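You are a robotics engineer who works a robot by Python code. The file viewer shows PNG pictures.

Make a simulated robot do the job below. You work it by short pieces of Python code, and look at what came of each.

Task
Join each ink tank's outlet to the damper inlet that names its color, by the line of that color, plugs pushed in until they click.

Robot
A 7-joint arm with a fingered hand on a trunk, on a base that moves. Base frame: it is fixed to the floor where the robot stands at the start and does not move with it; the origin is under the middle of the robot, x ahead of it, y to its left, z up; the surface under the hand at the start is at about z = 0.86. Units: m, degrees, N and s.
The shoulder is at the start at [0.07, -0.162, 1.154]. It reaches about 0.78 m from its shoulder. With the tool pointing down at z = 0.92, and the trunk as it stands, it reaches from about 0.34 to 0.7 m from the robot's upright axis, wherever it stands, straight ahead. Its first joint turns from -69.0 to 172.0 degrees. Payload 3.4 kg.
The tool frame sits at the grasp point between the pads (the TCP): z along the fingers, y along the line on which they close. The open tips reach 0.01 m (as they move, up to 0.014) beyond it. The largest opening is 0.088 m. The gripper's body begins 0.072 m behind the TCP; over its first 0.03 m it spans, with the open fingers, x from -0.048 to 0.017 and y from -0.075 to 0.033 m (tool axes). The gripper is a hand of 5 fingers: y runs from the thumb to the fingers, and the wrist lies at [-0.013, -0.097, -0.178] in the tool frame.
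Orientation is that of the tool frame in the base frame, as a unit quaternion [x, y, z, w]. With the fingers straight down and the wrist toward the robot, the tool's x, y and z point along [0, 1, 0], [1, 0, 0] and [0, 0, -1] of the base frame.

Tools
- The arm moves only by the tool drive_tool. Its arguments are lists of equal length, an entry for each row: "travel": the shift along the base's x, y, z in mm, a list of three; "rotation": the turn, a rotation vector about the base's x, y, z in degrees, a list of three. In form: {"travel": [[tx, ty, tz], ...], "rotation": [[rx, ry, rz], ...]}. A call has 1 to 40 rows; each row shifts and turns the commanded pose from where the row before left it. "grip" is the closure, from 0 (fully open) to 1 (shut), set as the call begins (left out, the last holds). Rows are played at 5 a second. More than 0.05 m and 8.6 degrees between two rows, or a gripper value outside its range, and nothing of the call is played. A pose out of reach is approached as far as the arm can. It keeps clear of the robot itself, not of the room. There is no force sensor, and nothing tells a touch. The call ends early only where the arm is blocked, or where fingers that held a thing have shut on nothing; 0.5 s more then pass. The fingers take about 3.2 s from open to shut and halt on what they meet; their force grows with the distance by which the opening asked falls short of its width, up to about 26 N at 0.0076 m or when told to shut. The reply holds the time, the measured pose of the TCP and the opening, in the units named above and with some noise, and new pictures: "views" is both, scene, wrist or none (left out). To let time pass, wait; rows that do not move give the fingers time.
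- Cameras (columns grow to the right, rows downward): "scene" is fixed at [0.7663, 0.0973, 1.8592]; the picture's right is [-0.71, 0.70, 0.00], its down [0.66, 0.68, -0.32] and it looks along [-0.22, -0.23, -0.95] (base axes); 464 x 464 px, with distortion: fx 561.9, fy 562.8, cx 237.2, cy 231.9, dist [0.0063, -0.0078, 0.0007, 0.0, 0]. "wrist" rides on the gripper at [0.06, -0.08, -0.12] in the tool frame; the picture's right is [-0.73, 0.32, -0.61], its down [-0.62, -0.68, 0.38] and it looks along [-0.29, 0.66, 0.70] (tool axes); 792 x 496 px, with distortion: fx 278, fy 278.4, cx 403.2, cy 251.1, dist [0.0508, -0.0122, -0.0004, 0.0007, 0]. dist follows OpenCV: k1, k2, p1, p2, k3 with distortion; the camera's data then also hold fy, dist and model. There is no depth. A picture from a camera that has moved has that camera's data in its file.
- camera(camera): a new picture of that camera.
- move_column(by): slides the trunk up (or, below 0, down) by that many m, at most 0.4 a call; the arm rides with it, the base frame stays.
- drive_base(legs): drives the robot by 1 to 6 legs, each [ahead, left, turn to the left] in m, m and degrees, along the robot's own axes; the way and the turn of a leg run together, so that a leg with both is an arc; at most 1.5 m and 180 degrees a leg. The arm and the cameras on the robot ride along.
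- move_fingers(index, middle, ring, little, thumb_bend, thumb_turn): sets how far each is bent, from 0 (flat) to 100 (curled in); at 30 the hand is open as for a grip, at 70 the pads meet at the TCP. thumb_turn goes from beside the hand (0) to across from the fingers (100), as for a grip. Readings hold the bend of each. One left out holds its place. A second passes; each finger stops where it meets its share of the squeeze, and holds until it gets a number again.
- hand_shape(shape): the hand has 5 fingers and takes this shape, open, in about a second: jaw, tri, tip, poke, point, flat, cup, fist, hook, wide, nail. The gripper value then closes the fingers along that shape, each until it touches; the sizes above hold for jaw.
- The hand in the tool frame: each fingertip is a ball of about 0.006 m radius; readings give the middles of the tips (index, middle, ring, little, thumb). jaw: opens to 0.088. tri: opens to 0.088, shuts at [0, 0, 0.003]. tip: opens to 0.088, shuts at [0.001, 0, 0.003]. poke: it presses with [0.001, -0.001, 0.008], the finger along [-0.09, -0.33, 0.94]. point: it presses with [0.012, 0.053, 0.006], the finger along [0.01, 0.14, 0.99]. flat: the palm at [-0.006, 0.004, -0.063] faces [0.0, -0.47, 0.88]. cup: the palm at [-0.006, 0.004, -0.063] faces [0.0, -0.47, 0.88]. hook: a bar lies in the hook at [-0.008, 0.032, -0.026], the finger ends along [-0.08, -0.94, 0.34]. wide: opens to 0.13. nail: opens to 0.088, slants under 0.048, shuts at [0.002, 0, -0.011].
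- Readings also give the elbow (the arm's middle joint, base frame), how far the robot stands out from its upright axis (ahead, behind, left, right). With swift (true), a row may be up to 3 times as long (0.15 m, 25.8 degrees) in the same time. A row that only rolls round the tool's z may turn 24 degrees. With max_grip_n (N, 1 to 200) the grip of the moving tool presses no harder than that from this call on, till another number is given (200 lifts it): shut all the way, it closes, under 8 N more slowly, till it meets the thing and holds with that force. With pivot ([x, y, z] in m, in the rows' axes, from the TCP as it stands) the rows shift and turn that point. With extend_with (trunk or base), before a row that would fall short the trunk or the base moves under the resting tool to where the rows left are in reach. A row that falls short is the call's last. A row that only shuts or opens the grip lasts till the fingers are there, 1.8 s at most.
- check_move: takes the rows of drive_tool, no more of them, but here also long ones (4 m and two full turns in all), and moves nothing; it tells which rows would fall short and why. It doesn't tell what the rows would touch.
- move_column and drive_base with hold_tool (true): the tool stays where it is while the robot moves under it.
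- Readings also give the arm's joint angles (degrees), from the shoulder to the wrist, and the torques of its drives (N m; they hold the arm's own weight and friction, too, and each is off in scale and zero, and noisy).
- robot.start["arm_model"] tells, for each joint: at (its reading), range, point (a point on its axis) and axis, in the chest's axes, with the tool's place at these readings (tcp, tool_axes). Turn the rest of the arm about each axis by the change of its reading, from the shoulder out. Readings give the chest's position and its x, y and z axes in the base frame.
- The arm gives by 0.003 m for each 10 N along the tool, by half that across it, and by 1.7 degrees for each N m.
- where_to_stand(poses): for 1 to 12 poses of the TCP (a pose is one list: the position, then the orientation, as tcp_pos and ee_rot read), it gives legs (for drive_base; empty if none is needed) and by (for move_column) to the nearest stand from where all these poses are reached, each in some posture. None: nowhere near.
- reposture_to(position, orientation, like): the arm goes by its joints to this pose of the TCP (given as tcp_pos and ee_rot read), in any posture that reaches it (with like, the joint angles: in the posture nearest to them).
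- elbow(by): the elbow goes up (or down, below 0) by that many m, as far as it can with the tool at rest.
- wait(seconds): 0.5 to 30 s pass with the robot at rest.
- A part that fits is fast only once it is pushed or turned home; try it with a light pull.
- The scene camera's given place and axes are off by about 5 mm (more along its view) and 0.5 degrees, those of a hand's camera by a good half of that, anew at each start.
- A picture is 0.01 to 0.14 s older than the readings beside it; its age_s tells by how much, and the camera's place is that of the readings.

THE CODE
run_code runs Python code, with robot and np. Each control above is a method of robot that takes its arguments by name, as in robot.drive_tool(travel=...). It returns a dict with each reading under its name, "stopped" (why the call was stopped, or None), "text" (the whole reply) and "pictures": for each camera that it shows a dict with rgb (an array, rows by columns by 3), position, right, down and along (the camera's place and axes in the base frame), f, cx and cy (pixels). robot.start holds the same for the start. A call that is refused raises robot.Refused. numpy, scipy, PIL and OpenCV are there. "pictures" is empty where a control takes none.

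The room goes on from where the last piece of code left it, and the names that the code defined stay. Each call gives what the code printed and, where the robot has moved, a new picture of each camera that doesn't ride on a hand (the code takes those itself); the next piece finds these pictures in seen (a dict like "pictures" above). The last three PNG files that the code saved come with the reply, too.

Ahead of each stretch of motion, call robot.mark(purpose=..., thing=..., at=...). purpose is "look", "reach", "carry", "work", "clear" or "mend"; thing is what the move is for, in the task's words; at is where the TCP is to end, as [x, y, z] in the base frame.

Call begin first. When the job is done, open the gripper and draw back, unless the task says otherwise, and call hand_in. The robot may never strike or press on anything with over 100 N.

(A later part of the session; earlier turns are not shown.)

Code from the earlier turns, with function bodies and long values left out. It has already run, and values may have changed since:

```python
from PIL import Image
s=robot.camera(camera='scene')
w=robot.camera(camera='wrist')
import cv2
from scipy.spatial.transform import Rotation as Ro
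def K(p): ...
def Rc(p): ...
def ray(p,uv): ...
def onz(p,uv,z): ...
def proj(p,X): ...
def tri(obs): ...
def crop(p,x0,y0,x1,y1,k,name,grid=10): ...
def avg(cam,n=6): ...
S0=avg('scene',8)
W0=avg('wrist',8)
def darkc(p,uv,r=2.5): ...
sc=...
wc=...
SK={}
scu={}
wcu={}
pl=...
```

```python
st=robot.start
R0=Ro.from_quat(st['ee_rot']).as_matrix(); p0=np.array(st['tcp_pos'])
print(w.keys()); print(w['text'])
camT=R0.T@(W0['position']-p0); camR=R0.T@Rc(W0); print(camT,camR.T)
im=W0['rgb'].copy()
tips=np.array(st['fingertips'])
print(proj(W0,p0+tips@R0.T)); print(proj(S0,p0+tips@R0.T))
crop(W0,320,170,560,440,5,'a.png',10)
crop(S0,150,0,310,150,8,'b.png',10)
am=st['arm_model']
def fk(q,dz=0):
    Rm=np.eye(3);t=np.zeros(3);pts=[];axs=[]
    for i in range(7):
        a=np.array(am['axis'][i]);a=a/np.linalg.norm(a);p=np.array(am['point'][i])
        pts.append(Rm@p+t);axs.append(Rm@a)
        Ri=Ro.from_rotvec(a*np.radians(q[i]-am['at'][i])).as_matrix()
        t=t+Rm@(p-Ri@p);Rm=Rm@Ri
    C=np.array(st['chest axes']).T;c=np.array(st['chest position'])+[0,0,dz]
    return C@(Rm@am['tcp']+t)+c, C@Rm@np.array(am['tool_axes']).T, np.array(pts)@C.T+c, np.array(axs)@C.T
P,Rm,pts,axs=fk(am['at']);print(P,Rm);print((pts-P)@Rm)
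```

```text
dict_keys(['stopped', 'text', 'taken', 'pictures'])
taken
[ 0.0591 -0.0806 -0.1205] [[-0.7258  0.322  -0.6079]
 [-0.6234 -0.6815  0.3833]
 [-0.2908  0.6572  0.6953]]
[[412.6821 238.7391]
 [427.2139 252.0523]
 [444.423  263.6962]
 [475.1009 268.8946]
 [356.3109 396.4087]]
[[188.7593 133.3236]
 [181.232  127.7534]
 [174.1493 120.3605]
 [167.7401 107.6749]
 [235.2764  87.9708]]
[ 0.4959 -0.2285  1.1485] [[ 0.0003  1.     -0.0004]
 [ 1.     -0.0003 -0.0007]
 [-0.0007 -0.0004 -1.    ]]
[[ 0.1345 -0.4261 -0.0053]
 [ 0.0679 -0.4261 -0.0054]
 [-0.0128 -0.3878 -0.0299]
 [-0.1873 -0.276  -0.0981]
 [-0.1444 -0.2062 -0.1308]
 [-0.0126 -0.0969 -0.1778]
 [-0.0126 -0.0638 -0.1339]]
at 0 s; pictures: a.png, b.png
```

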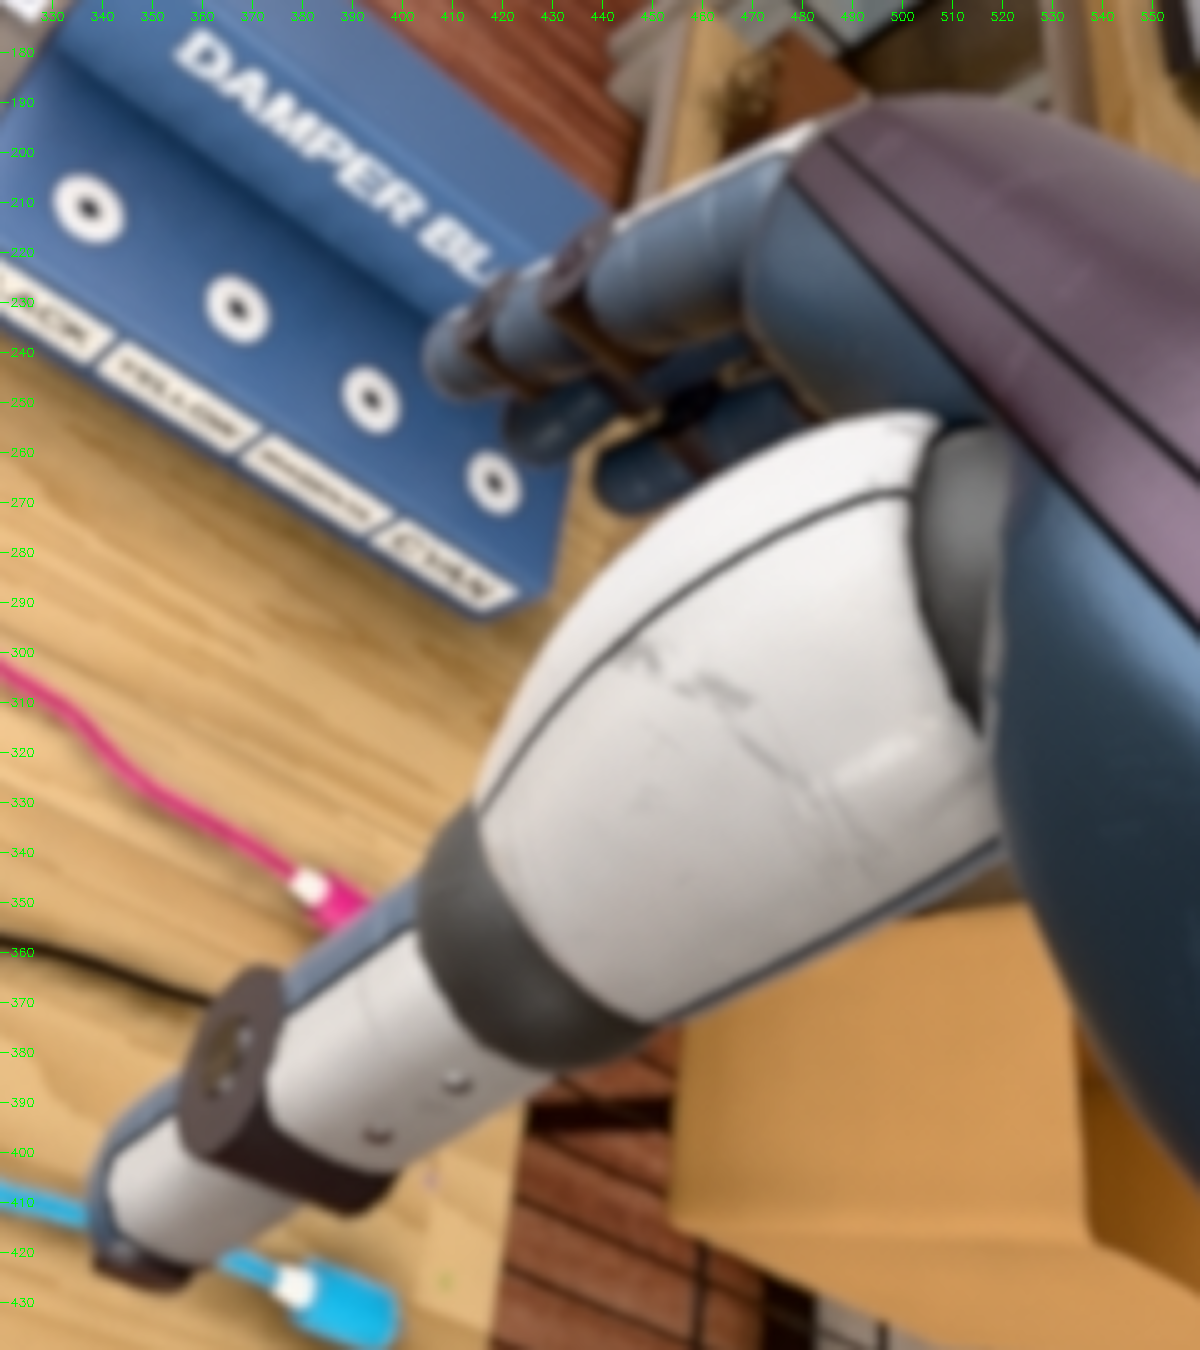

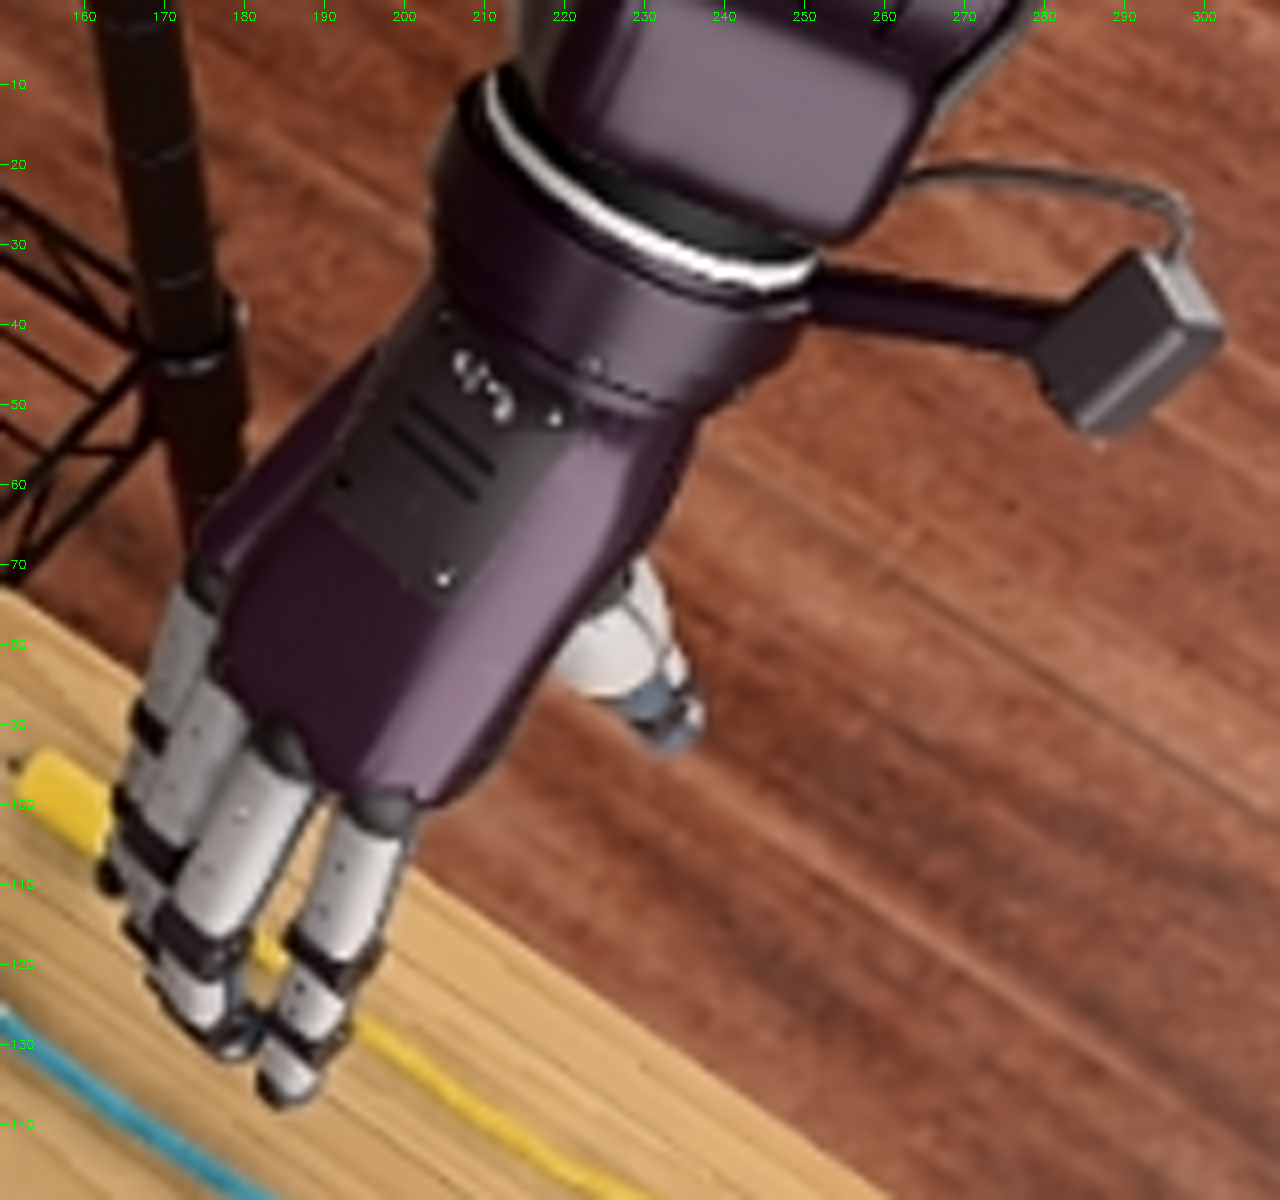

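```python
def onplane_tool(p,uv,P,Rm,ax,val):
    o,d=ray(p,uv);o=Rm.T@(o-P);d=Rm.T@d;return o+d*(val-o[ax])/d[ax]
for n,uv,x in [('tip',(412.5,238.7),.0057),('dip',(421,233.5),.0072),('pip',(440,225),.009),('mcp',(487,209),.0115)]:
    print(n,onplane_tool(W0,uv,p0,R0,0,x))
for n,uv,x in [('tip',(185.8,134),.0057),('dip',(187.8,128),.0072),('pip',(191,118),.009),('mcp',(196.5,100),.0115),('m dip',(174,121),-.009),('m pip',(175,115),-.008),('m mcp',(184,93),-.006),('r pip',(169,104),-.024),('r mcp',(178,82),-.023),('l pip',(170,89),-.038),('l mcp',(177,73),-.039)]:
    print(n,onplane_tool(S0,np.array(uv)+[3,-.7],p0,R0,0,x))
for n,uv,x in [('t dip',(353,410),-.001),('t ip',(382,386),0),('t mcp',(432,351),0.0)]:
    print(n,onplane_tool(W0,uv,p0,R0,0,x))
ps=[robot.camera(camera='wrist')['pictures']['wrist'] for i in range(12)]
print(np.std([p['position'] for p in ps],0),np.std([p['along'] for p in ps],0))
from scipy.optimize import least_squares
lo,hi=np.array(am['range']).T
def ik(P,Rm,q0,dz=0,wq=.002):
    def f(q):
        p,r,_,_=fk(q,dz); return np.r_[(p-P)*100,Ro.from_matrix(r@Rm.T).as_rotvec()*20,(q-q0)*wq]
    r=least_squares(f,np.clip(q0,lo+1e-3,hi-1e-3),bounds=(lo,hi)); return r.x,np.linalg.norm(r.fun[:3])*10,np.degrees(np.linalg.norm(r.fun[3:6])/20)
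Rd=np.array([[0,1,0],[1,0,0],[0,0,-1.]])
def Rz(a): return Ro.from_euler('z',a,degrees=True).as_matrix()
def Rx(a): return Ro.from_euler('x',a,degrees=True).as_matrix()
def Ry(a): return Ro.from_euler('y',a,degrees=True).as_matrix()
q0=np.array(am['at'])
th=55
for n,P,Rm in [('M+',[.598,.167,.87],Rx(90-th)@Rd),('Y+',[.38,.112,.87],Rz(7)@Rx(90-th)@Rd),('M-',[.603,-.4,.87],Rx(th-90)@Rd),('Y-',[.45,-.46,.87],Rz(7)@Rx(th-90)@Rd)]+[(k+str(ps_),SK[k]+[0,0,.02],Rz(ps_)@Rx(-th)@Rd) for k in('tM','tY') for ps_ in(20,50,80,100)]+[(k+str(ps_),SK[k]+[0,0,.02],Rz(ps_)@Rx(th)@Rd) for k in('dK','dC') for ps_ in(0,-30,-60,-80)]:
    q,e1,e2=ik(np.array(P),Rm,q0);print(n,q.round(0),round(e1,1),round(e2,1),fk(q)[2][3])
```

```text
tip [0.0057 0.0491 0.0017]
dip [ 0.0072  0.045  -0.0104]
pip [ 0.009   0.0358 -0.0322]
mcp [ 0.0115  0.0177 -0.0682]
tip [0.0057 0.0488 0.0014]
dip [ 0.0072  0.0448 -0.0127]
pip [ 0.009   0.0382 -0.0342]
mcp [ 0.0115  0.027  -0.0698]
m dip [-0.009   0.0546 -0.0237]
m pip [-0.008   0.0517 -0.0376]
m mcp [-0.006   0.0327 -0.0729]
r pip [-0.024   0.0475 -0.042 ]
r mcp [-0.023   0.0276 -0.0743]
l pip [-0.038   0.0323 -0.0464]
l mcp [-0.039   0.0158 -0.0656]
t dip [-0.001  -0.0551 -0.001 ]
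t ip [ 0.     -0.0468 -0.0183]
t mcp [ 0.     -0.0356 -0.0432]
[0. 0. 0.] [0. 0. 0.]
M+ [  71.    6.  -89.   69. -139.   41.  -88.] 0.0 0.0 [ 0.3628 -0.1643  1.0519]
Y+ [  57.   27.  -90.  127. -164.   68.  -70.] 0.0 0.0 [ 0.3133 -0.2733  0.9982]
M- [  90.   51. -117.   78. -142.   53. -133.] 0.0 0.0 [ 0.2835 -0.3849  1.1394]
Y- [  94.   84. -122.  110. -157.   50. -137.] 0.0 0.0 [ 0.1249 -0.4656  1.1428]
tM20 [  89.   -2. -124.   45. -135.   61. -143.] 0.0 0.0 [ 0.3776 -0.1265  1.1344]
tM50 [  91.   18. -117.   70. -156.   42. -149.] 0.0 0.0 [ 0.3718 -0.2311  1.1451]
tM80 [  92.   27. -119.   68. -150.    5. -172.] 0.0 0.0 [ 0.3575 -0.2765  1.1476]
tM100 [  93.   22. -133.   51. -153.  -29. -168.] 0.0 0.0 [ 0.3651 -0.2558  1.152 ]
tY20 [  77.  -23.  -91.   31. -164.   70. -152.] 33.7 9.2 [ 0.3357 -0.0135  1.0912]
tY50 [  88.  -20. -124.   40. -137.   48. -151.] 0.0 0.0 [ 0.3525 -0.035   1.1295]
tY80 [  88.   -1. -114.   59. -150.   24. -165.] 0.0 0.0 [ 0.3776 -0.1272  1.1337]
tY100 [  94.   -1. -130.   53. -141.   -7. -169.] 0.0 0.0 [ 0.3787 -0.1311  1.1548]
dK0 [  63.   26.  -36.   37.  -90.   51. -172.] 25.0 8.9 [ 0.334  -0.2821  1.0459]
dK-30 [  74.   37.  -87.   55.  -99.   14. -110.] 0.0 0.0 [ 0.322  -0.3259  1.081 ]
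dK-60 [  75.   34.  -91.   70. -164.   48.  -29.] 0.0 0.0 [ 0.3311 -0.3112  1.0813]
dK-80 [  76.   25.  -94.   64. -163.   69.  -18.] 0.0 0.0 [ 0.3537 -0.2636  1.0829]
dC0 [  65.   37.  -36.   32.  -90.   49. -172.] 71.3 23.6 [ 0.3121 -0.3332  1.066 ]
dC-30 [  67.   32.  -33.   20.  -90.   36. -172.] 29.3 7.0 [ 0.3279 -0.3103  1.0692]
dC-60 [  72.   36.  -80.   33. -127.   17.  -80.] 0.0 0.0 [ 0.325  -0.3186  1.0756]
dC-80 [  75.   32.  -89.   39. -157.   39.  -34.] 0.0 0.0 [ 0.3364 -0.302   1.082 ]
at 0 s; pictures: none, as the robot has not moved
```

```python
from scipy.interpolate import PchipInterpolator, CubicSpline
from scipy.spatial.transform import RotationSpline, Slerp
cmdP=p0.copy(); cmdR=Rd.copy(); last=st
LOG=[dict(name='start',W=W0,S=S0,r=st,cmdP=cmdP.copy(),cmdR=cmdR.copy())]
def plan(wps,v=.04,wv=7.,P0=None,R0_=None,ease=True):
    Ps=np.array([cmdP if P0 is None else P0]+[np.array(a,float) for a,b in wps]); Rs=Ro.from_matrix([cmdR if R0_ is None else R0_]+[b for a,b in wps])
    seg=[max(np.linalg.norm(Ps[i+1]-Ps[i])/v,np.degrees((Rs[i+1]*Rs[i].inv()).magnitude())/wv,1e-3) for i in range(len(wps))]
    T=np.r_[0,np.cumsum(seg)]; t=np.linspace(0,T[-1],600)
    pf=PchipInterpolator(T,Ps); rf=Slerp(T,Rs)
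    pp=pf(t); rr=rf(t)
    ds=np.maximum(np.linalg.norm(np.diff(pp,axis=0),axis=1)/v,np.degrees((rr[1:]*rr[:-1].inv()).magnitude())/wv)+1e-9
    L=np.r_[0,np.cumsum(ds)]
    n=1
    while True:
        k=np.arange(n); wt=np.minimum(1,np.minimum(k+1,n-k)/3.) if ease else np.ones(n)
        if wt.sum()>=L[-1]-1e-5: break
        n+=1
    tt=np.clip(np.interp(np.r_[0,np.cumsum(wt)]/wt.sum()*L[-1],L,t),0,T[-1])
    pp=pf(tt);rr=rf(tt)
    return (np.diff(pp,axis=0)*1000).tolist(), np.degrees((rr[1:]*rr[:-1].inv()).as_rotvec()).tolist(),pp,rr
def rep(r):
    P=np.array(r['tcp_pos']);Rm=Ro.from_quat(r['ee_rot']).as_matrix()
    print('t',r['time_s'],'stopped',r['stopped'],'tcp',P,'err mm',((P-cmdP)*1000).round(1),'rot err',np.degrees(Ro.from_matrix(Rm@cmdR.T).as_rotvec()).round(2),'gap',r['finger_gap'])
    print('  q',r['joint angles'],'tau',r['joint torques'],'chest',r['chest position'])
def play(tr,ro,pp,rr,i0=0,i1=None,**kw):
    global cmdP,cmdR,last
    i1=len(tr) if i1 is None else i1
    r=robot.drive_tool(travel=tr[i0:i1],rotation=ro[i0:i1],**kw); last=r
    cmdP=pp[i1].copy();cmdR=rr[i1].as_matrix(); rep(r)
    if r['stopped']:
        print(r['text']); cmdP=np.array(r['tcp_pos']);cmdR=Ro.from_quat(r['ee_rot']).as_matrix()
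    return r
def go(wps,v=.04,wv=7.,ease=True,**kw):
    return play(*plan(wps,v,wv,ease=ease),**kw)
def chk(wps,v=.04,wv=7.):
    tr,ro,_,_=plan(wps,v,wv,ease=False); r=robot.check_move(travel=tr,rotation=ro); print(len(tr),r['text']); return r
def snap(name,n=6):
    e=dict(name=name,W=avg('wrist',n),S=avg('scene',n),r=last,cmdP=cmdP.copy(),cmdR=cmdR.copy()); LOG.append(e); return e
def full(p,name,k=2):
    im=np.clip(p['rgb'],0,255).astype(np.uint8); Image.fromarray(cv2.resize(im,None,fx=k,fy=k,interpolation=cv2.INTER_CUBIC)).save(name)
TH=65
RA=Rz(-1)@Rx(90-TH)@Rd
chk([([.598,.15,.93],RA),([.598,.167,.868],RA),([.6,.15,.97],RA),([.69,-.08,.98],Rz(65)@Rx(-TH)@Rd),([.715,-.08,.915],Rz(65)@Rx(-TH)@Rd)],v=.06,wv=10)
robot.mark(purpose='reach',thing='magenta line, tank-end plug',at=[.598,.167,.868])
last=robot.hand_shape(shape='tri'); print(last['text'])
PL=plan([([.585,.10,1.02],RA),([.598,.155,.925],RA)]); print(len(PL[0]),PL[2])
play(*PL,0,7,grip=.55)
e=snap('way1'); full(e['W'],'w.png'); print(last['fingertips'],last['bend'])
```

```text
23 would fall short: row 22, 23 (row 22: joint 5, 7 at its end (1 is at the shoulder); short by 0.016 m and 7.0 degrees; another posture of the arm reaches the last pose; with extend_with the robot looks for a place from which the rows are in reach)
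fingertips at the last pose, as now bent (base frame): [[0.735, -0.034, 0.91], [0.741, -0.036, 0.922], [0.744, -0.037, 0.936], [0.735, -0.035, 0.955], [0.694, -0.124, 0.915]]
time_s: 0.9
tcp_pos: [0.4967, -0.2319, 1.1479]
ee_rot: [0.707, 0.707, 0.0, -0.001]
finger_gap: 0.0862
shape: tri
bend: [31.0, 30.0, 92.0, 93.0, 30.0, 97.0]
fingertips: [[0.0069, 0.0487, 0.0014], [-0.006, 0.0501, 0.0029], [-0.0204, -0.0059, -0.0419], [-0.0306, -0.0084, -0.0472], [-0.0008, -0.0498, 0.0007]]
joint angles: [122.8, 60.5, -96.8, 108.8, -95.3, 80.9, -131.2]
joint torques: [9.01, -4.69, 3.83, -2.19, -0.45, -0.28, -0.01]
elbow: [0.2208, -0.4148, 1.251]
trunk travel left (down, up): [-0.64, 0.3]
robot x, y, heading: [-0.0018, 0.0009, 0.1]
stands out: [0.561, 0.261, 0.261, 0.486]
chest position: [0.0004, -0.0011, 1.154]
chest axes: [[1.0, 0.0, -0.0005], [0.0, 1.0, 0.002], [0.0005, -0.002, 1.0]]
15 [[ 0.4968 -0.2324  1.1479]
 [ 0.5001 -0.2204  1.1478]
 [ 0.5067 -0.1963  1.1467]
 [ 0.5165 -0.1604  1.1429]
 [ 0.5261 -0.1249  1.1365]
 [ 0.5356 -0.0898  1.1274]
 [ 0.5448 -0.0555  1.1156]
 [ 0.5537 -0.0222  1.1013]
 [ 0.5622  0.0101  1.0844]
 [ 0.5702  0.0412  1.0652]
 [ 0.5778  0.071   1.0439]
 [ 0.5848  0.0994  1.0205]
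 [ 0.5905  0.1226  0.992 ]
 [ 0.5946  0.1401  0.9592]
 [ 0.5969  0.1502  0.9365]
 [ 0.598   0.155   0.925 ]]
t 2.8 stopped None tcp [ 0.555  -0.0196  1.1021] err mm [1.3 2.6 0.8] rot err [-0.26  0.16 -0.33] gap 0.0392
  q [118.1, 30.7, -105.4, 99.3, -98.3, 61.8, -100.9] tau [12.7, -1.11, 4.0, -2.71, -0.5, -0.31, 0.04] chest [0.001, -0.0012, 1.1534]
[[0.0081, 0.0251, 0.0024], [-0.0072, 0.0254, 0.0029], [-0.021, -0.0061, -0.0454], [-0.0314, -0.0073, -0.0522], [-0.0002, -0.0264, 0.0018]] [52.0, 53.0, 95.0, 96.0, 51.0, 100.0]
at 3 s; pictures: scene, w.png
```

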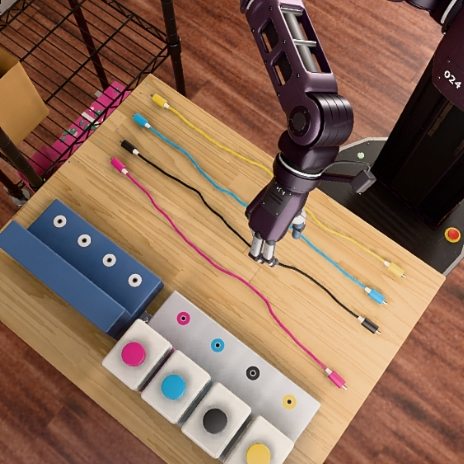

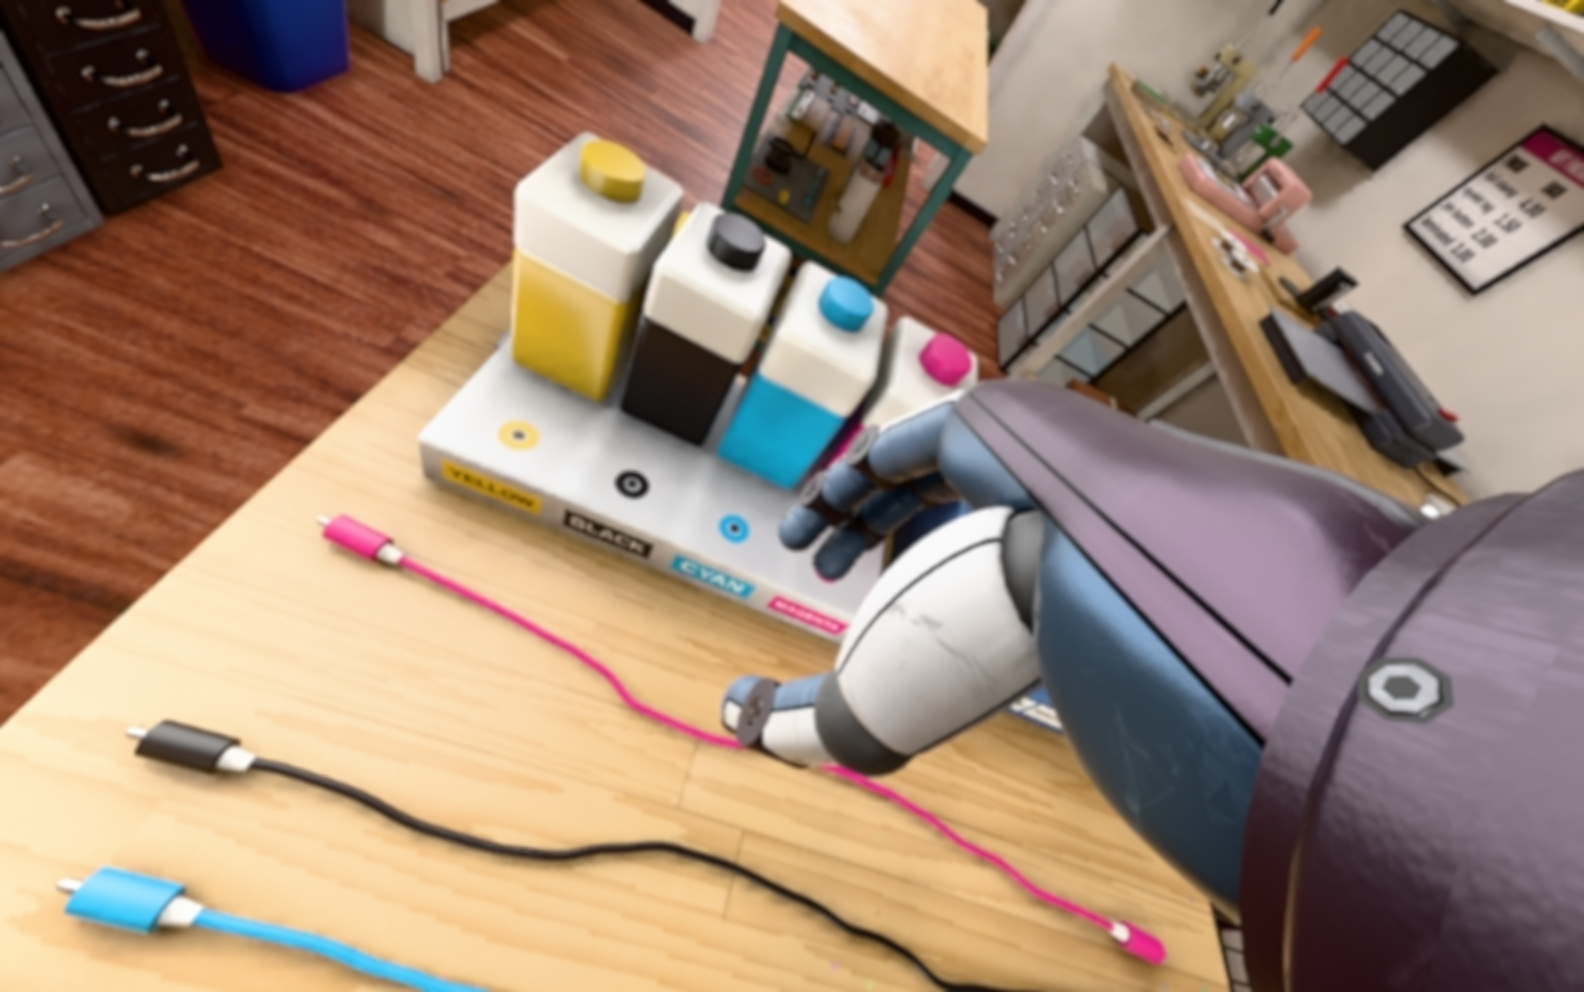

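```python
def chk(wps,v=.06,wv=10.,quiet=False):
    tr,ro,_,_=plan(wps,v,wv,ease=False); r=robot.check_move(travel=tr,rotation=ro); t=r['text'].split('\nfingertips')[0]; print(len(tr),t[:170]); return r
for th in (65,60):
  RA=Rz(-1)@Rx(90-th)@Rd
  for k in('tM','tY'):
    for ps_ in (30,45,60,75,90):
        print(th,k,ps_,end=' ');r=chk([([.598,.15,.93],RA),([.598,.167,.868],RA),([.6,.15,.97],RA),(SK[k]+[-.02,0,.07],Rz(ps_)@Rx(-th)@Rd),(SK[k]+[0,0,.01],Rz(ps_)@Rx(-th)@Rd)])
print(r)
def swivels(P,Rm,qs,dz=0):
    out=[]
    for q1 in (40,60,80,100,120):
        def f(q):
            p,r,_,_=fk(np.r_[q1,q],dz); return np.r_[(p-P)*100,Ro.from_matrix(r@Rm.T).as_rotvec()*20]
        r=least_squares(f,qs[1:]); q=np.r_[q1,r.x]
        if r.cost<1e-4: print('   ',q.round(0),fk(q,dz)[2][3],'OK' if np.all((q>lo)&(q<hi)) else '')
th=65
for k,ps_,sg in [('tM',45,-1),('tM',65,-1),('tY',60,-1),('tY',80,-1),('dK',-50,1),('dK',-70,1),('dC',-65,1),('dC',-80,1)]:
    print(k,ps_);swivels(SK[k]+[0,0,.015],Rz(ps_)@Rx(sg*th)@Rd,np.array([80,20,-100,60,20,-40,30 if sg<0 else 140.]))
```

```text
65 tM 30 18 every row is in reach
65 tM 45 18 every row is in reach
65 tM 60 19 would fall short: row 18, 19 (row 18: joint 5 at its end (1 is at the shoulder); short by 0.008 m and 5.0 degrees; another posture of the arm reaches the last pose; with 
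65 tM 75 20 would fall short: row 19, 20 (row 19: joint 5, 7 at its end (1 is at the shoulder); short by 0.004 m and 2.0 degrees; another posture of the arm reaches the last pose; wi
65 tM 90 21 would fall short: row 21 (row 21: joint 5, 7 at its end (1 is at the shoulder); short by 0.051 m and 2.0 degrees; another posture of the arm reaches the last pose; with e
65 tY 30 18 would fall short: row 15, 16, 17, 18 (row 15: joint 2 at its end (1 is at the shoulder); short by 0.005 m and 5.0 degrees; no clear posture reaches the last pose from her
65 tY 45 18 would fall short: row 18 (row 18: joint 2, 5 at its end (1 is at the shoulder); short by 0.01 m and 0.0 degrees; the last pose is in reach with the trunk moved by -0.05 m
65 tY 60 19 every row is in reach
65 tY 75 20 would fall short: row 20 (row 20: joint 5 at its end (1 is at the shoulder); short by 0.048 m and 0.0 degrees; another posture of the arm reaches the last pose; with exte
65 tY 90 21 would fall short: row 21 (row 21: joint 5, 7 at its end (1 is at the shoulder); short by 0.046 m and 0.0 degrees; another posture of the arm reaches the last pose; with e
60 tM 30 18 every row is in reach
60 tM 45 18 every row is in reach
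60 tM 60 19 would fall short: row 19 (row 19: joint 5, 7 at its end (1 is at the shoulder); short by 0.02 m and 0.0 degrees; another posture of the arm reaches the last pose; with ex
60 tM 75 20 every row is in reach
60 tM 90 21 every row is in reach
60 tY 30 18 would fall short: row 16, 17, 18 (row 16: joint 2 at its end (1 is at the shoulder); short by 0.009 m and 9.0 degrees; no clear posture reaches the last pose from here; i
60 tY 45 18 every row is in reach
60 tY 60 19 every row is in reach
60 tY 75 20 every row is in reach
60 tY 90 21 every row is in reach
{'stopped': None, 'text': 'every row is in reach\nfingertips at the last pose, as now bent (base frame): [[0.681, 0.165, 0.913], [0.688, 0.165, 0.925], [0.653, 0.134, 0.962], [0.653, 0.133, 0.974], [0.684, 0.114, 0.92]]', 'every row is in reach': '', 'fingertips at the last pose, as now bent (base frame)': [[0.681, 0.165, 0.913], [0.688, 0.165, 0.925], [0.653, 0.134, 0.962], [0.653, 0.133, 0.974], [0.684, 0.114, 0.92]], 'pictures': {}}
tM 45
    [ 60.  15. -66.  69.  -6. -56.  -2.] [ 0.3402 -0.2138  1.0114] OK
    [  80.   17. -104.   69.    8.  -55.   25.] [ 0.3681 -0.2217  1.0945] OK
    [ 100.    2. -149.   69.   25.  -47.   61.] [ 0.3786 -0.1552  1.1836] 
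tM 65
    [ 40.   3. -16.  74.  11. -42. -72.] [ 0.2893 -0.167   0.9348] OK
    [ 60.  25. -67.  75.   9. -35. -17.] [ 0.3277 -0.2665  1.0178] OK
    [  80.   26. -103.   75.    2.  -33.   21.] [ 0.3534 -0.2729  1.0973] OK
    [ 100.   13. -145.   75.   -7.  -34.   70.] [ 0.3736 -0.2163  1.1838] OK
tY 60
    [ 60. -12. -65.  51. -13. -50.  -6.] [ 0.3329 -0.071   1.0161] OK
    [  80.  -11. -108.   51.   13.  -50.   24.] [ 0.3623 -0.0765  1.0936] OK
    [ 100.  -34. -176.   51.   49.  -31.   71.] [0.3246 0.0159 1.17  ] 
tY 80
    [ 60.  -1. -66.  62.   8. -34. -26.] [ 0.3428 -0.1307  1.0095] OK
    [  80.    1. -105.   62.    7.  -31.   18.] [ 0.3732 -0.1376  1.0931] OK
    [ 100.  -15. -152.   62.   -0.  -29.   79.] [ 0.3645 -0.0673  1.1804] 
dK -50
    [ 40.  16. -14.  68.  12. -35.  84.] [ 0.2829 -0.2402  0.943 ] OK
    [ 60.  37. -70.  68.   4. -30. 145.] [ 0.3035 -0.3229  1.0303] OK
    [  80.   37. -109.   68.   -4.  -30.  183.] [ 0.3282 -0.3232  1.0989] 
    [ 100.   17. -164.   68.  -12.  -35.  242.] [ 0.3672 -0.2456  1.1786] 
dK -70
    [ 40.   9. -16.  69. -24. -48. 118.] [ 0.2876 -0.2015  0.9369] OK
    [ 60.  30. -70.  69.  -5. -56. 158.] [ 0.3189 -0.2893  1.0212] OK
    [  80.   30. -109.   69.    8.  -56.  182.] [ 0.3458 -0.2897  1.0959] 
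    [ 100.   10. -162.   69.   25.  -47.  221.] [ 0.3755 -0.2066  1.1804] 
dC -65
    [ 60.  34. -53.  37.  16. -16. 122.] [ 0.3113 -0.3144  1.0345] OK
    [  80.   35. -121.   37.   -7.  -14.  202.] [ 0.3305 -0.3173  1.0932] 
dC -80
    [ 60.  31. -54.  41.  -7. -35. 149.] [ 0.3187 -0.2978  1.0295] OK
    [  80.   32. -117.   41.   15.  -34.  184.] [ 0.3391 -0.3021  1.0933]
at 3 s; pictures: scene
```

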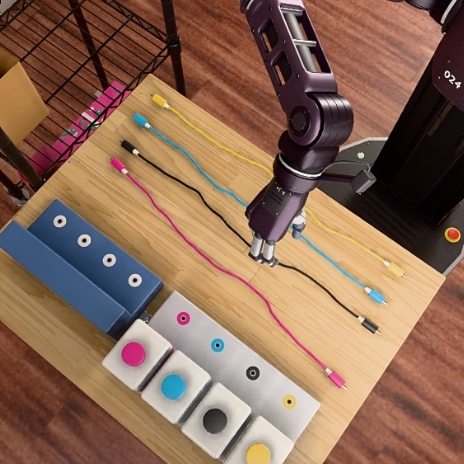

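```python
th=65;RA=Rz(-1)@Rx(90-th)@Rd
for dz in (0,-.06):
  print('dz',dz)
  for n,P,Rm in [('M+',[.598,.167,.87],Rx(90-th)@Rd),('Y+',[.38,.112,.87],Rz(7)@Rx(90-th)@Rd),('M-',[.603,-.4,.87],Rx(th-90)@Rd),('Y-',[.45,-.46,.87],Rz(7)@Rx(th-90)@Rd),('dK',SK['dK']+[0,0,.015],Rz(-60)@Rx(th)@Rd),('dC',SK['dC']+[0,0,.015],Rz(-75)@Rx(th)@Rd)]:
    print(n);swivels(np.array(P),Rm,np.array([80,20,-100,60,40,-40,90.]),dz)
qn=np.array(last['joint angles'])
Pt=np.array([.58,.11,1.0])
swivels(Pt,RA,np.array([80,20,-100,60,40,-40,90.]))
qt,_,_=ik(Pt,RA,np.array([85,5,-90,80,60,-50,90.]));print(qt)
for s_ in np.linspace(0,1,11):
    P,Rm,pts,_=fk(qn+(qt-qn)*s_);print(P,P+Rm@camT)
```

```text
dz 0
M+
    [ 40. -25. -13.  66.  -6. -67.  31.] [ 0.2689 -0.0228  0.9598] 
    [ 60.  -1. -66.  66.  30. -59.  71.] [ 0.3427 -0.1284  1.0099] OK
    [  80.    1. -102.   66.   49.  -44.   94.] [ 0.3735 -0.1386  1.0946] OK
    [ 100.  -11. -142.   66.   64.  -20.  123.] [ 0.3685 -0.0821  1.1838] OK
Y+
    [ 40.  18. -70. 126.  16. -87.  84.] [ 0.2719 -0.2287  0.9286] 
    [ 60.  21. -90. 126.  21. -80. 105.] [ 0.3284 -0.2453  1.0049] OK
    [  80.   18. -110.  126.   23.  -71.  126.] [ 0.3658 -0.2296  1.0919] OK
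    [ 100.    6. -130.  126.   22.  -61.  153.] [ 0.3778 -0.1733  1.1896] OK
    [ 120.  -18. -151.  126.   10.  -51.  195.] [ 0.3329 -0.0514  1.2772] 
M-
    [ 40.  39. -20.  76.  19. -71.  -1.] [ 0.2495 -0.3455  0.9815] OK
    [ 60.  54. -65.  76.  37. -59.  22.] [ 0.2515 -0.3949  1.063 ] OK
    [ 80.  56. -98.  76.  45. -50.  35.] [ 0.2638 -0.3995  1.1156] OK
    [ 100.   50. -134.   76.   52.  -39.   50.] [ 0.2859 -0.3824  1.1719] OK
Y-
    [ 40.  87. -62. 106.  38. -44.  30.] [ 0.1077 -0.4675  1.1297] OK
    [ 60.  87. -83. 106.  38. -43.  31.] [ 0.1099 -0.4676  1.135 ] OK
    [  80.   87. -104.  106.   38.  -42.   33.] [ 0.1119 -0.4675  1.1397] OK
    [ 100.   86. -125.  106.   37.  -41.   34.] [ 0.1144 -0.4674  1.1453] OK
    [ 120.   85. -147.  106.   36.  -40.   38.] [ 0.119  -0.4668  1.1549] OK
dK
    [ 40.  15. -19.  70.  -8. -41. 108.] [ 0.2835 -0.2331  0.9411] OK
    [ 60.  34. -71.  70.  -2. -44. 153.] [ 0.3097 -0.3102  1.0263] OK
    [  80.   34. -109.   70.    2.  -44.  182.] [ 0.3356 -0.3103  1.0977] 
    [ 100.   16. -160.   70.    8.  -41.  227.] [ 0.37   -0.2345  1.1796] 
dC
    [ 60.  33. -55.  41.  -2. -29. 145.] [ 0.3141 -0.3074  1.0315] OK
    [  80.   34. -117.   41.   10.  -28.  186.] [ 0.3345 -0.3109  1.094 ] 
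dz -0.06
M+
    [ 60.  -4. -54.  71.  27. -71.  65.] [ 0.3439 -0.1177  0.9551] OK
    [ 80.   3. -88.  71.  49. -55.  87.] [ 0.3753 -0.1496  1.041 ] OK
    [ 100.   -2. -122.   71.   67.  -34.  105.] [ 0.3755 -0.1241  1.1324] OK
Y+
    [  40.   11.  -58.  131.   20. -100.   77.] [ 0.2792 -0.1948  0.8676] 
    [ 60.  19. -77. 131.  29. -90.  99.] [ 0.334  -0.2336  0.9486] 
    [ 80.  20. -97. 131.  34. -79. 118.] [ 0.365  -0.2383  1.0386] OK
    [ 100.   14. -116.  131.   34.  -66.  138.] [ 0.3731 -0.2113  1.1349] OK
    [ 120.    0. -134.  131.   27.  -51.  166.] [ 0.3474 -0.1406  1.2312] OK
M-
    [ 60.  54. -53.  80.  37. -70.  15.] [ 0.2521 -0.3966  1.0084] OK
    [ 80.  58. -86.  80.  47. -60.  26.] [ 0.2548 -0.4077  1.0633] OK
    [ 100.   56. -118.   80.   55.  -50.   36.] [ 0.264  -0.4016  1.1146] OK
    [ 120.   39. -163.   80.   66.  -28.   55.] [ 0.2956 -0.3489  1.1929] 
Y-
    [ 40.  90. -52. 110.  49. -50.  22.] [ 0.0963 -0.4696  1.0897] OK
    [ 60.  90. -72. 110.  49. -50.  22.] [ 0.0961 -0.4696  1.089 ] OK
    [ 80.  90. -92. 110.  49. -50.  22.] [ 0.096  -0.4696  1.0885] OK
    [ 100.   90. -112.  110.   49.  -50.   21.] [ 0.0959 -0.4696  1.0879] OK
    [ 120.   90. -132.  110.   49.  -50.   21.] [ 0.0957 -0.4696  1.0871] OK
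dK
    [ 60.  35. -60.  77.   5. -50. 139.] [ 0.3092 -0.316   0.9723] OK
    [ 80.  38. -96.  77.  10. -48. 164.] [ 0.3257 -0.3293  1.046 ] OK
    [ 100.   31. -133.   77.   13.  -43.  194.] [ 0.3455 -0.2999  1.1227] 
dC
    [ 60.  35. -45.  52.   4. -38. 129.] [ 0.3091 -0.3212  0.9792] OK
    [ 80.  41. -96.  52.  15. -35. 162.] [ 0.3183 -0.3403  1.047 ] OK
    [ 100.   28. -156.   52.   22.  -26.  208.] [ 0.3473 -0.2974  1.1164] 
    [ 60.   2. -44.  88.  29. -87.  62.] [ 0.3481 -0.1533  1.017 ] 
    [ 80.  14. -75.  88.  49. -70.  83.] [ 0.3728 -0.209   1.1079] OK
    [ 100.   14. -104.   88.   63.  -51.   98.] [ 0.3726 -0.2096  1.2004] OK
    [ 120.    3. -135.   88.   75.  -26.  113.] [ 0.348  -0.1559  1.2913] OK
[ 91.5595  15.3705 -91.8658  87.7137  57.5864 -59.0951  91.8471]
[ 0.553  -0.0173  1.1025] [0.4734 0.013  1.2338]
[0.5238 0.0563 1.1081] [0.4887 0.0287 1.2582]
[0.5084 0.1124 1.1379] [0.5159 0.026  1.2681]
[0.5138 0.1464 1.1753] [0.5437 0.0139 1.2531]
[0.5384 0.1592 1.2033] [0.5581 0.0044 1.2154]
[0.5729 0.1564 1.21  ] [0.551  0.0068 1.1694]
[0.6054 0.1453 1.192 ] [0.5262 0.0238 1.1332]
[0.626  0.1325 1.1536] [0.4971 0.051  1.1181]
[0.629  0.122  1.1031] [0.4794 0.0799 1.1225]
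[0.6132 0.1148 1.0495] [0.4815 0.1024 1.1332]
[0.58 0.11 1.  ] [0.4995 0.114  1.1342]
at 3 s; pictures: none, as the robot has not moved
```

```python
Pt=np.array([.588,.135,.965])
qt,_,_=ik(Pt,RA,np.array([82,5,-90,80,50,-60,88.]));print(qt)
last=robot.reposture_to(position=Pt.tolist(),orientation=Ro.from_matrix(RA).as_quat().tolist(),like=qt.tolist())
cmdP=Pt.copy();cmdR=RA.copy();rep(last)
e=snap('way2'); full(e['W'],'w.png'); print(last['fingertips'],last['bend'])
for e in LOG:
    P=np.array(e['r']['tcp_pos']);Rm=Ro.from_quat(e['r']['ee_rot']).as_matrix()
    print(e['name'],Rm.T@(e['W']['position']-P),np.degrees(Ro.from_matrix(Rm.T@Rc(e['W'])@camR.T).as_rotvec()))
```

```text
[ 83.7434  10.211  -87.404   81.217   51.041  -59.8886  89.2122]
t 6.9 stopped None tcp [0.5877 0.135  0.9647] err mm [-0.3  0.  -0.3] rot err [-0.01 -0.09 -0.1 ] gap 0.0393
  q [85.2, 10.0, -89.6, 81.4, 51.7, -58.8, 91.0] tau [14.97, -1.18, 4.12, 0.01, -0.63, 0.35, 0.05] chest [0.001, -0.0012, 1.1536]
[[0.0081, 0.0251, 0.0024], [-0.0072, 0.0254, 0.0029], [-0.021, -0.0061, -0.0454], [-0.0314, -0.0073, -0.0522], [-0.0002, -0.0264, 0.0018]] [52.0, 53.0, 95.0, 96.0, 51.0, 100.0]
start [ 0.0591 -0.0806 -0.1205] [0. 0. 0.]
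way1 [ 0.0584 -0.0794 -0.1214] [ 0.1802  0.2323 -0.1403]
way2 [ 0.0587 -0.0794 -0.1203] [ 0.0074  0.1719 -0.0297]
at 7 s; pictures: scene, w.png
```

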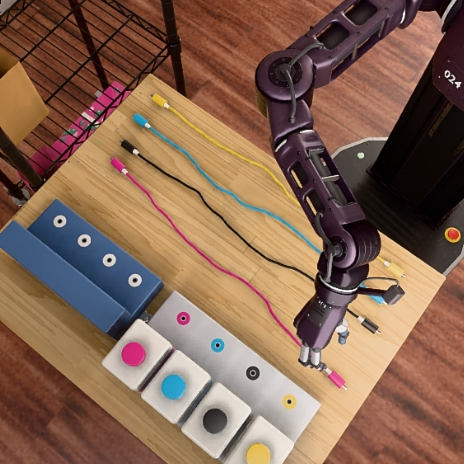

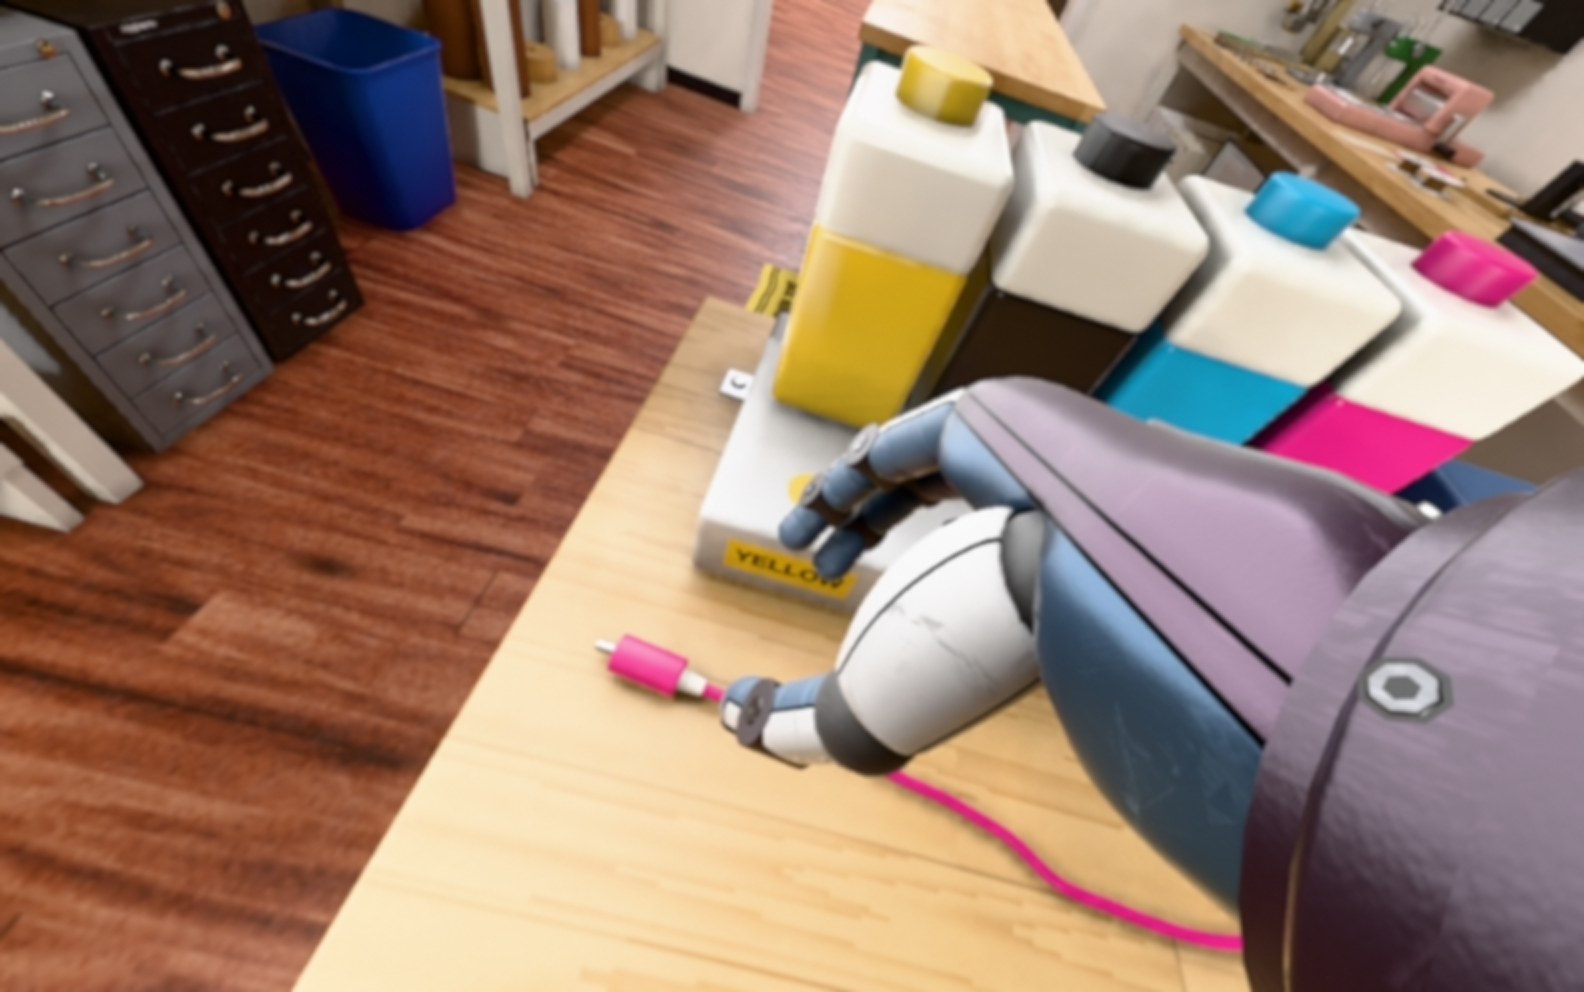

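```python
W1,S1,W2,S2=LOG[1]['W'],LOG[1]['S'],LOG[2]['W'],LOG[2]['S']
def sheet(ims,name,cols=2):
    h=max(i.shape[0] for i in ims);w_=max(i.shape[1] for i in ims);rows=(len(ims)+cols-1)//cols
    o=np.zeros((rows*h,cols*w_,3),np.uint8)
    for n,i in enumerate(ims): o[n//cols*h:n//cols*h+i.shape[0],n%cols*w_:n%cols*w_+i.shape[1]]=i
    Image.fromarray(o).save(name)
sheet([crop(W2,290,305,370,360,9,None),crop(W1,145,240,225,295,9,None),crop(W1,55,345,135,400,9,None),crop(W1,22,422,110,477,8,None),crop(W1,525,441,605,496,9,None),crop(W2,370,240,450,295,9,None)],'a.png')
sheet([crop(S2,285,320,365,400,9,None),crop(S1,235,200,315,280,9,None),crop(W2,345,320,425,400,9,None),crop(S1,110,70,190,150,9,None)],'b.png')
```

```text
at 7 s; pictures: a.png, b.png
```

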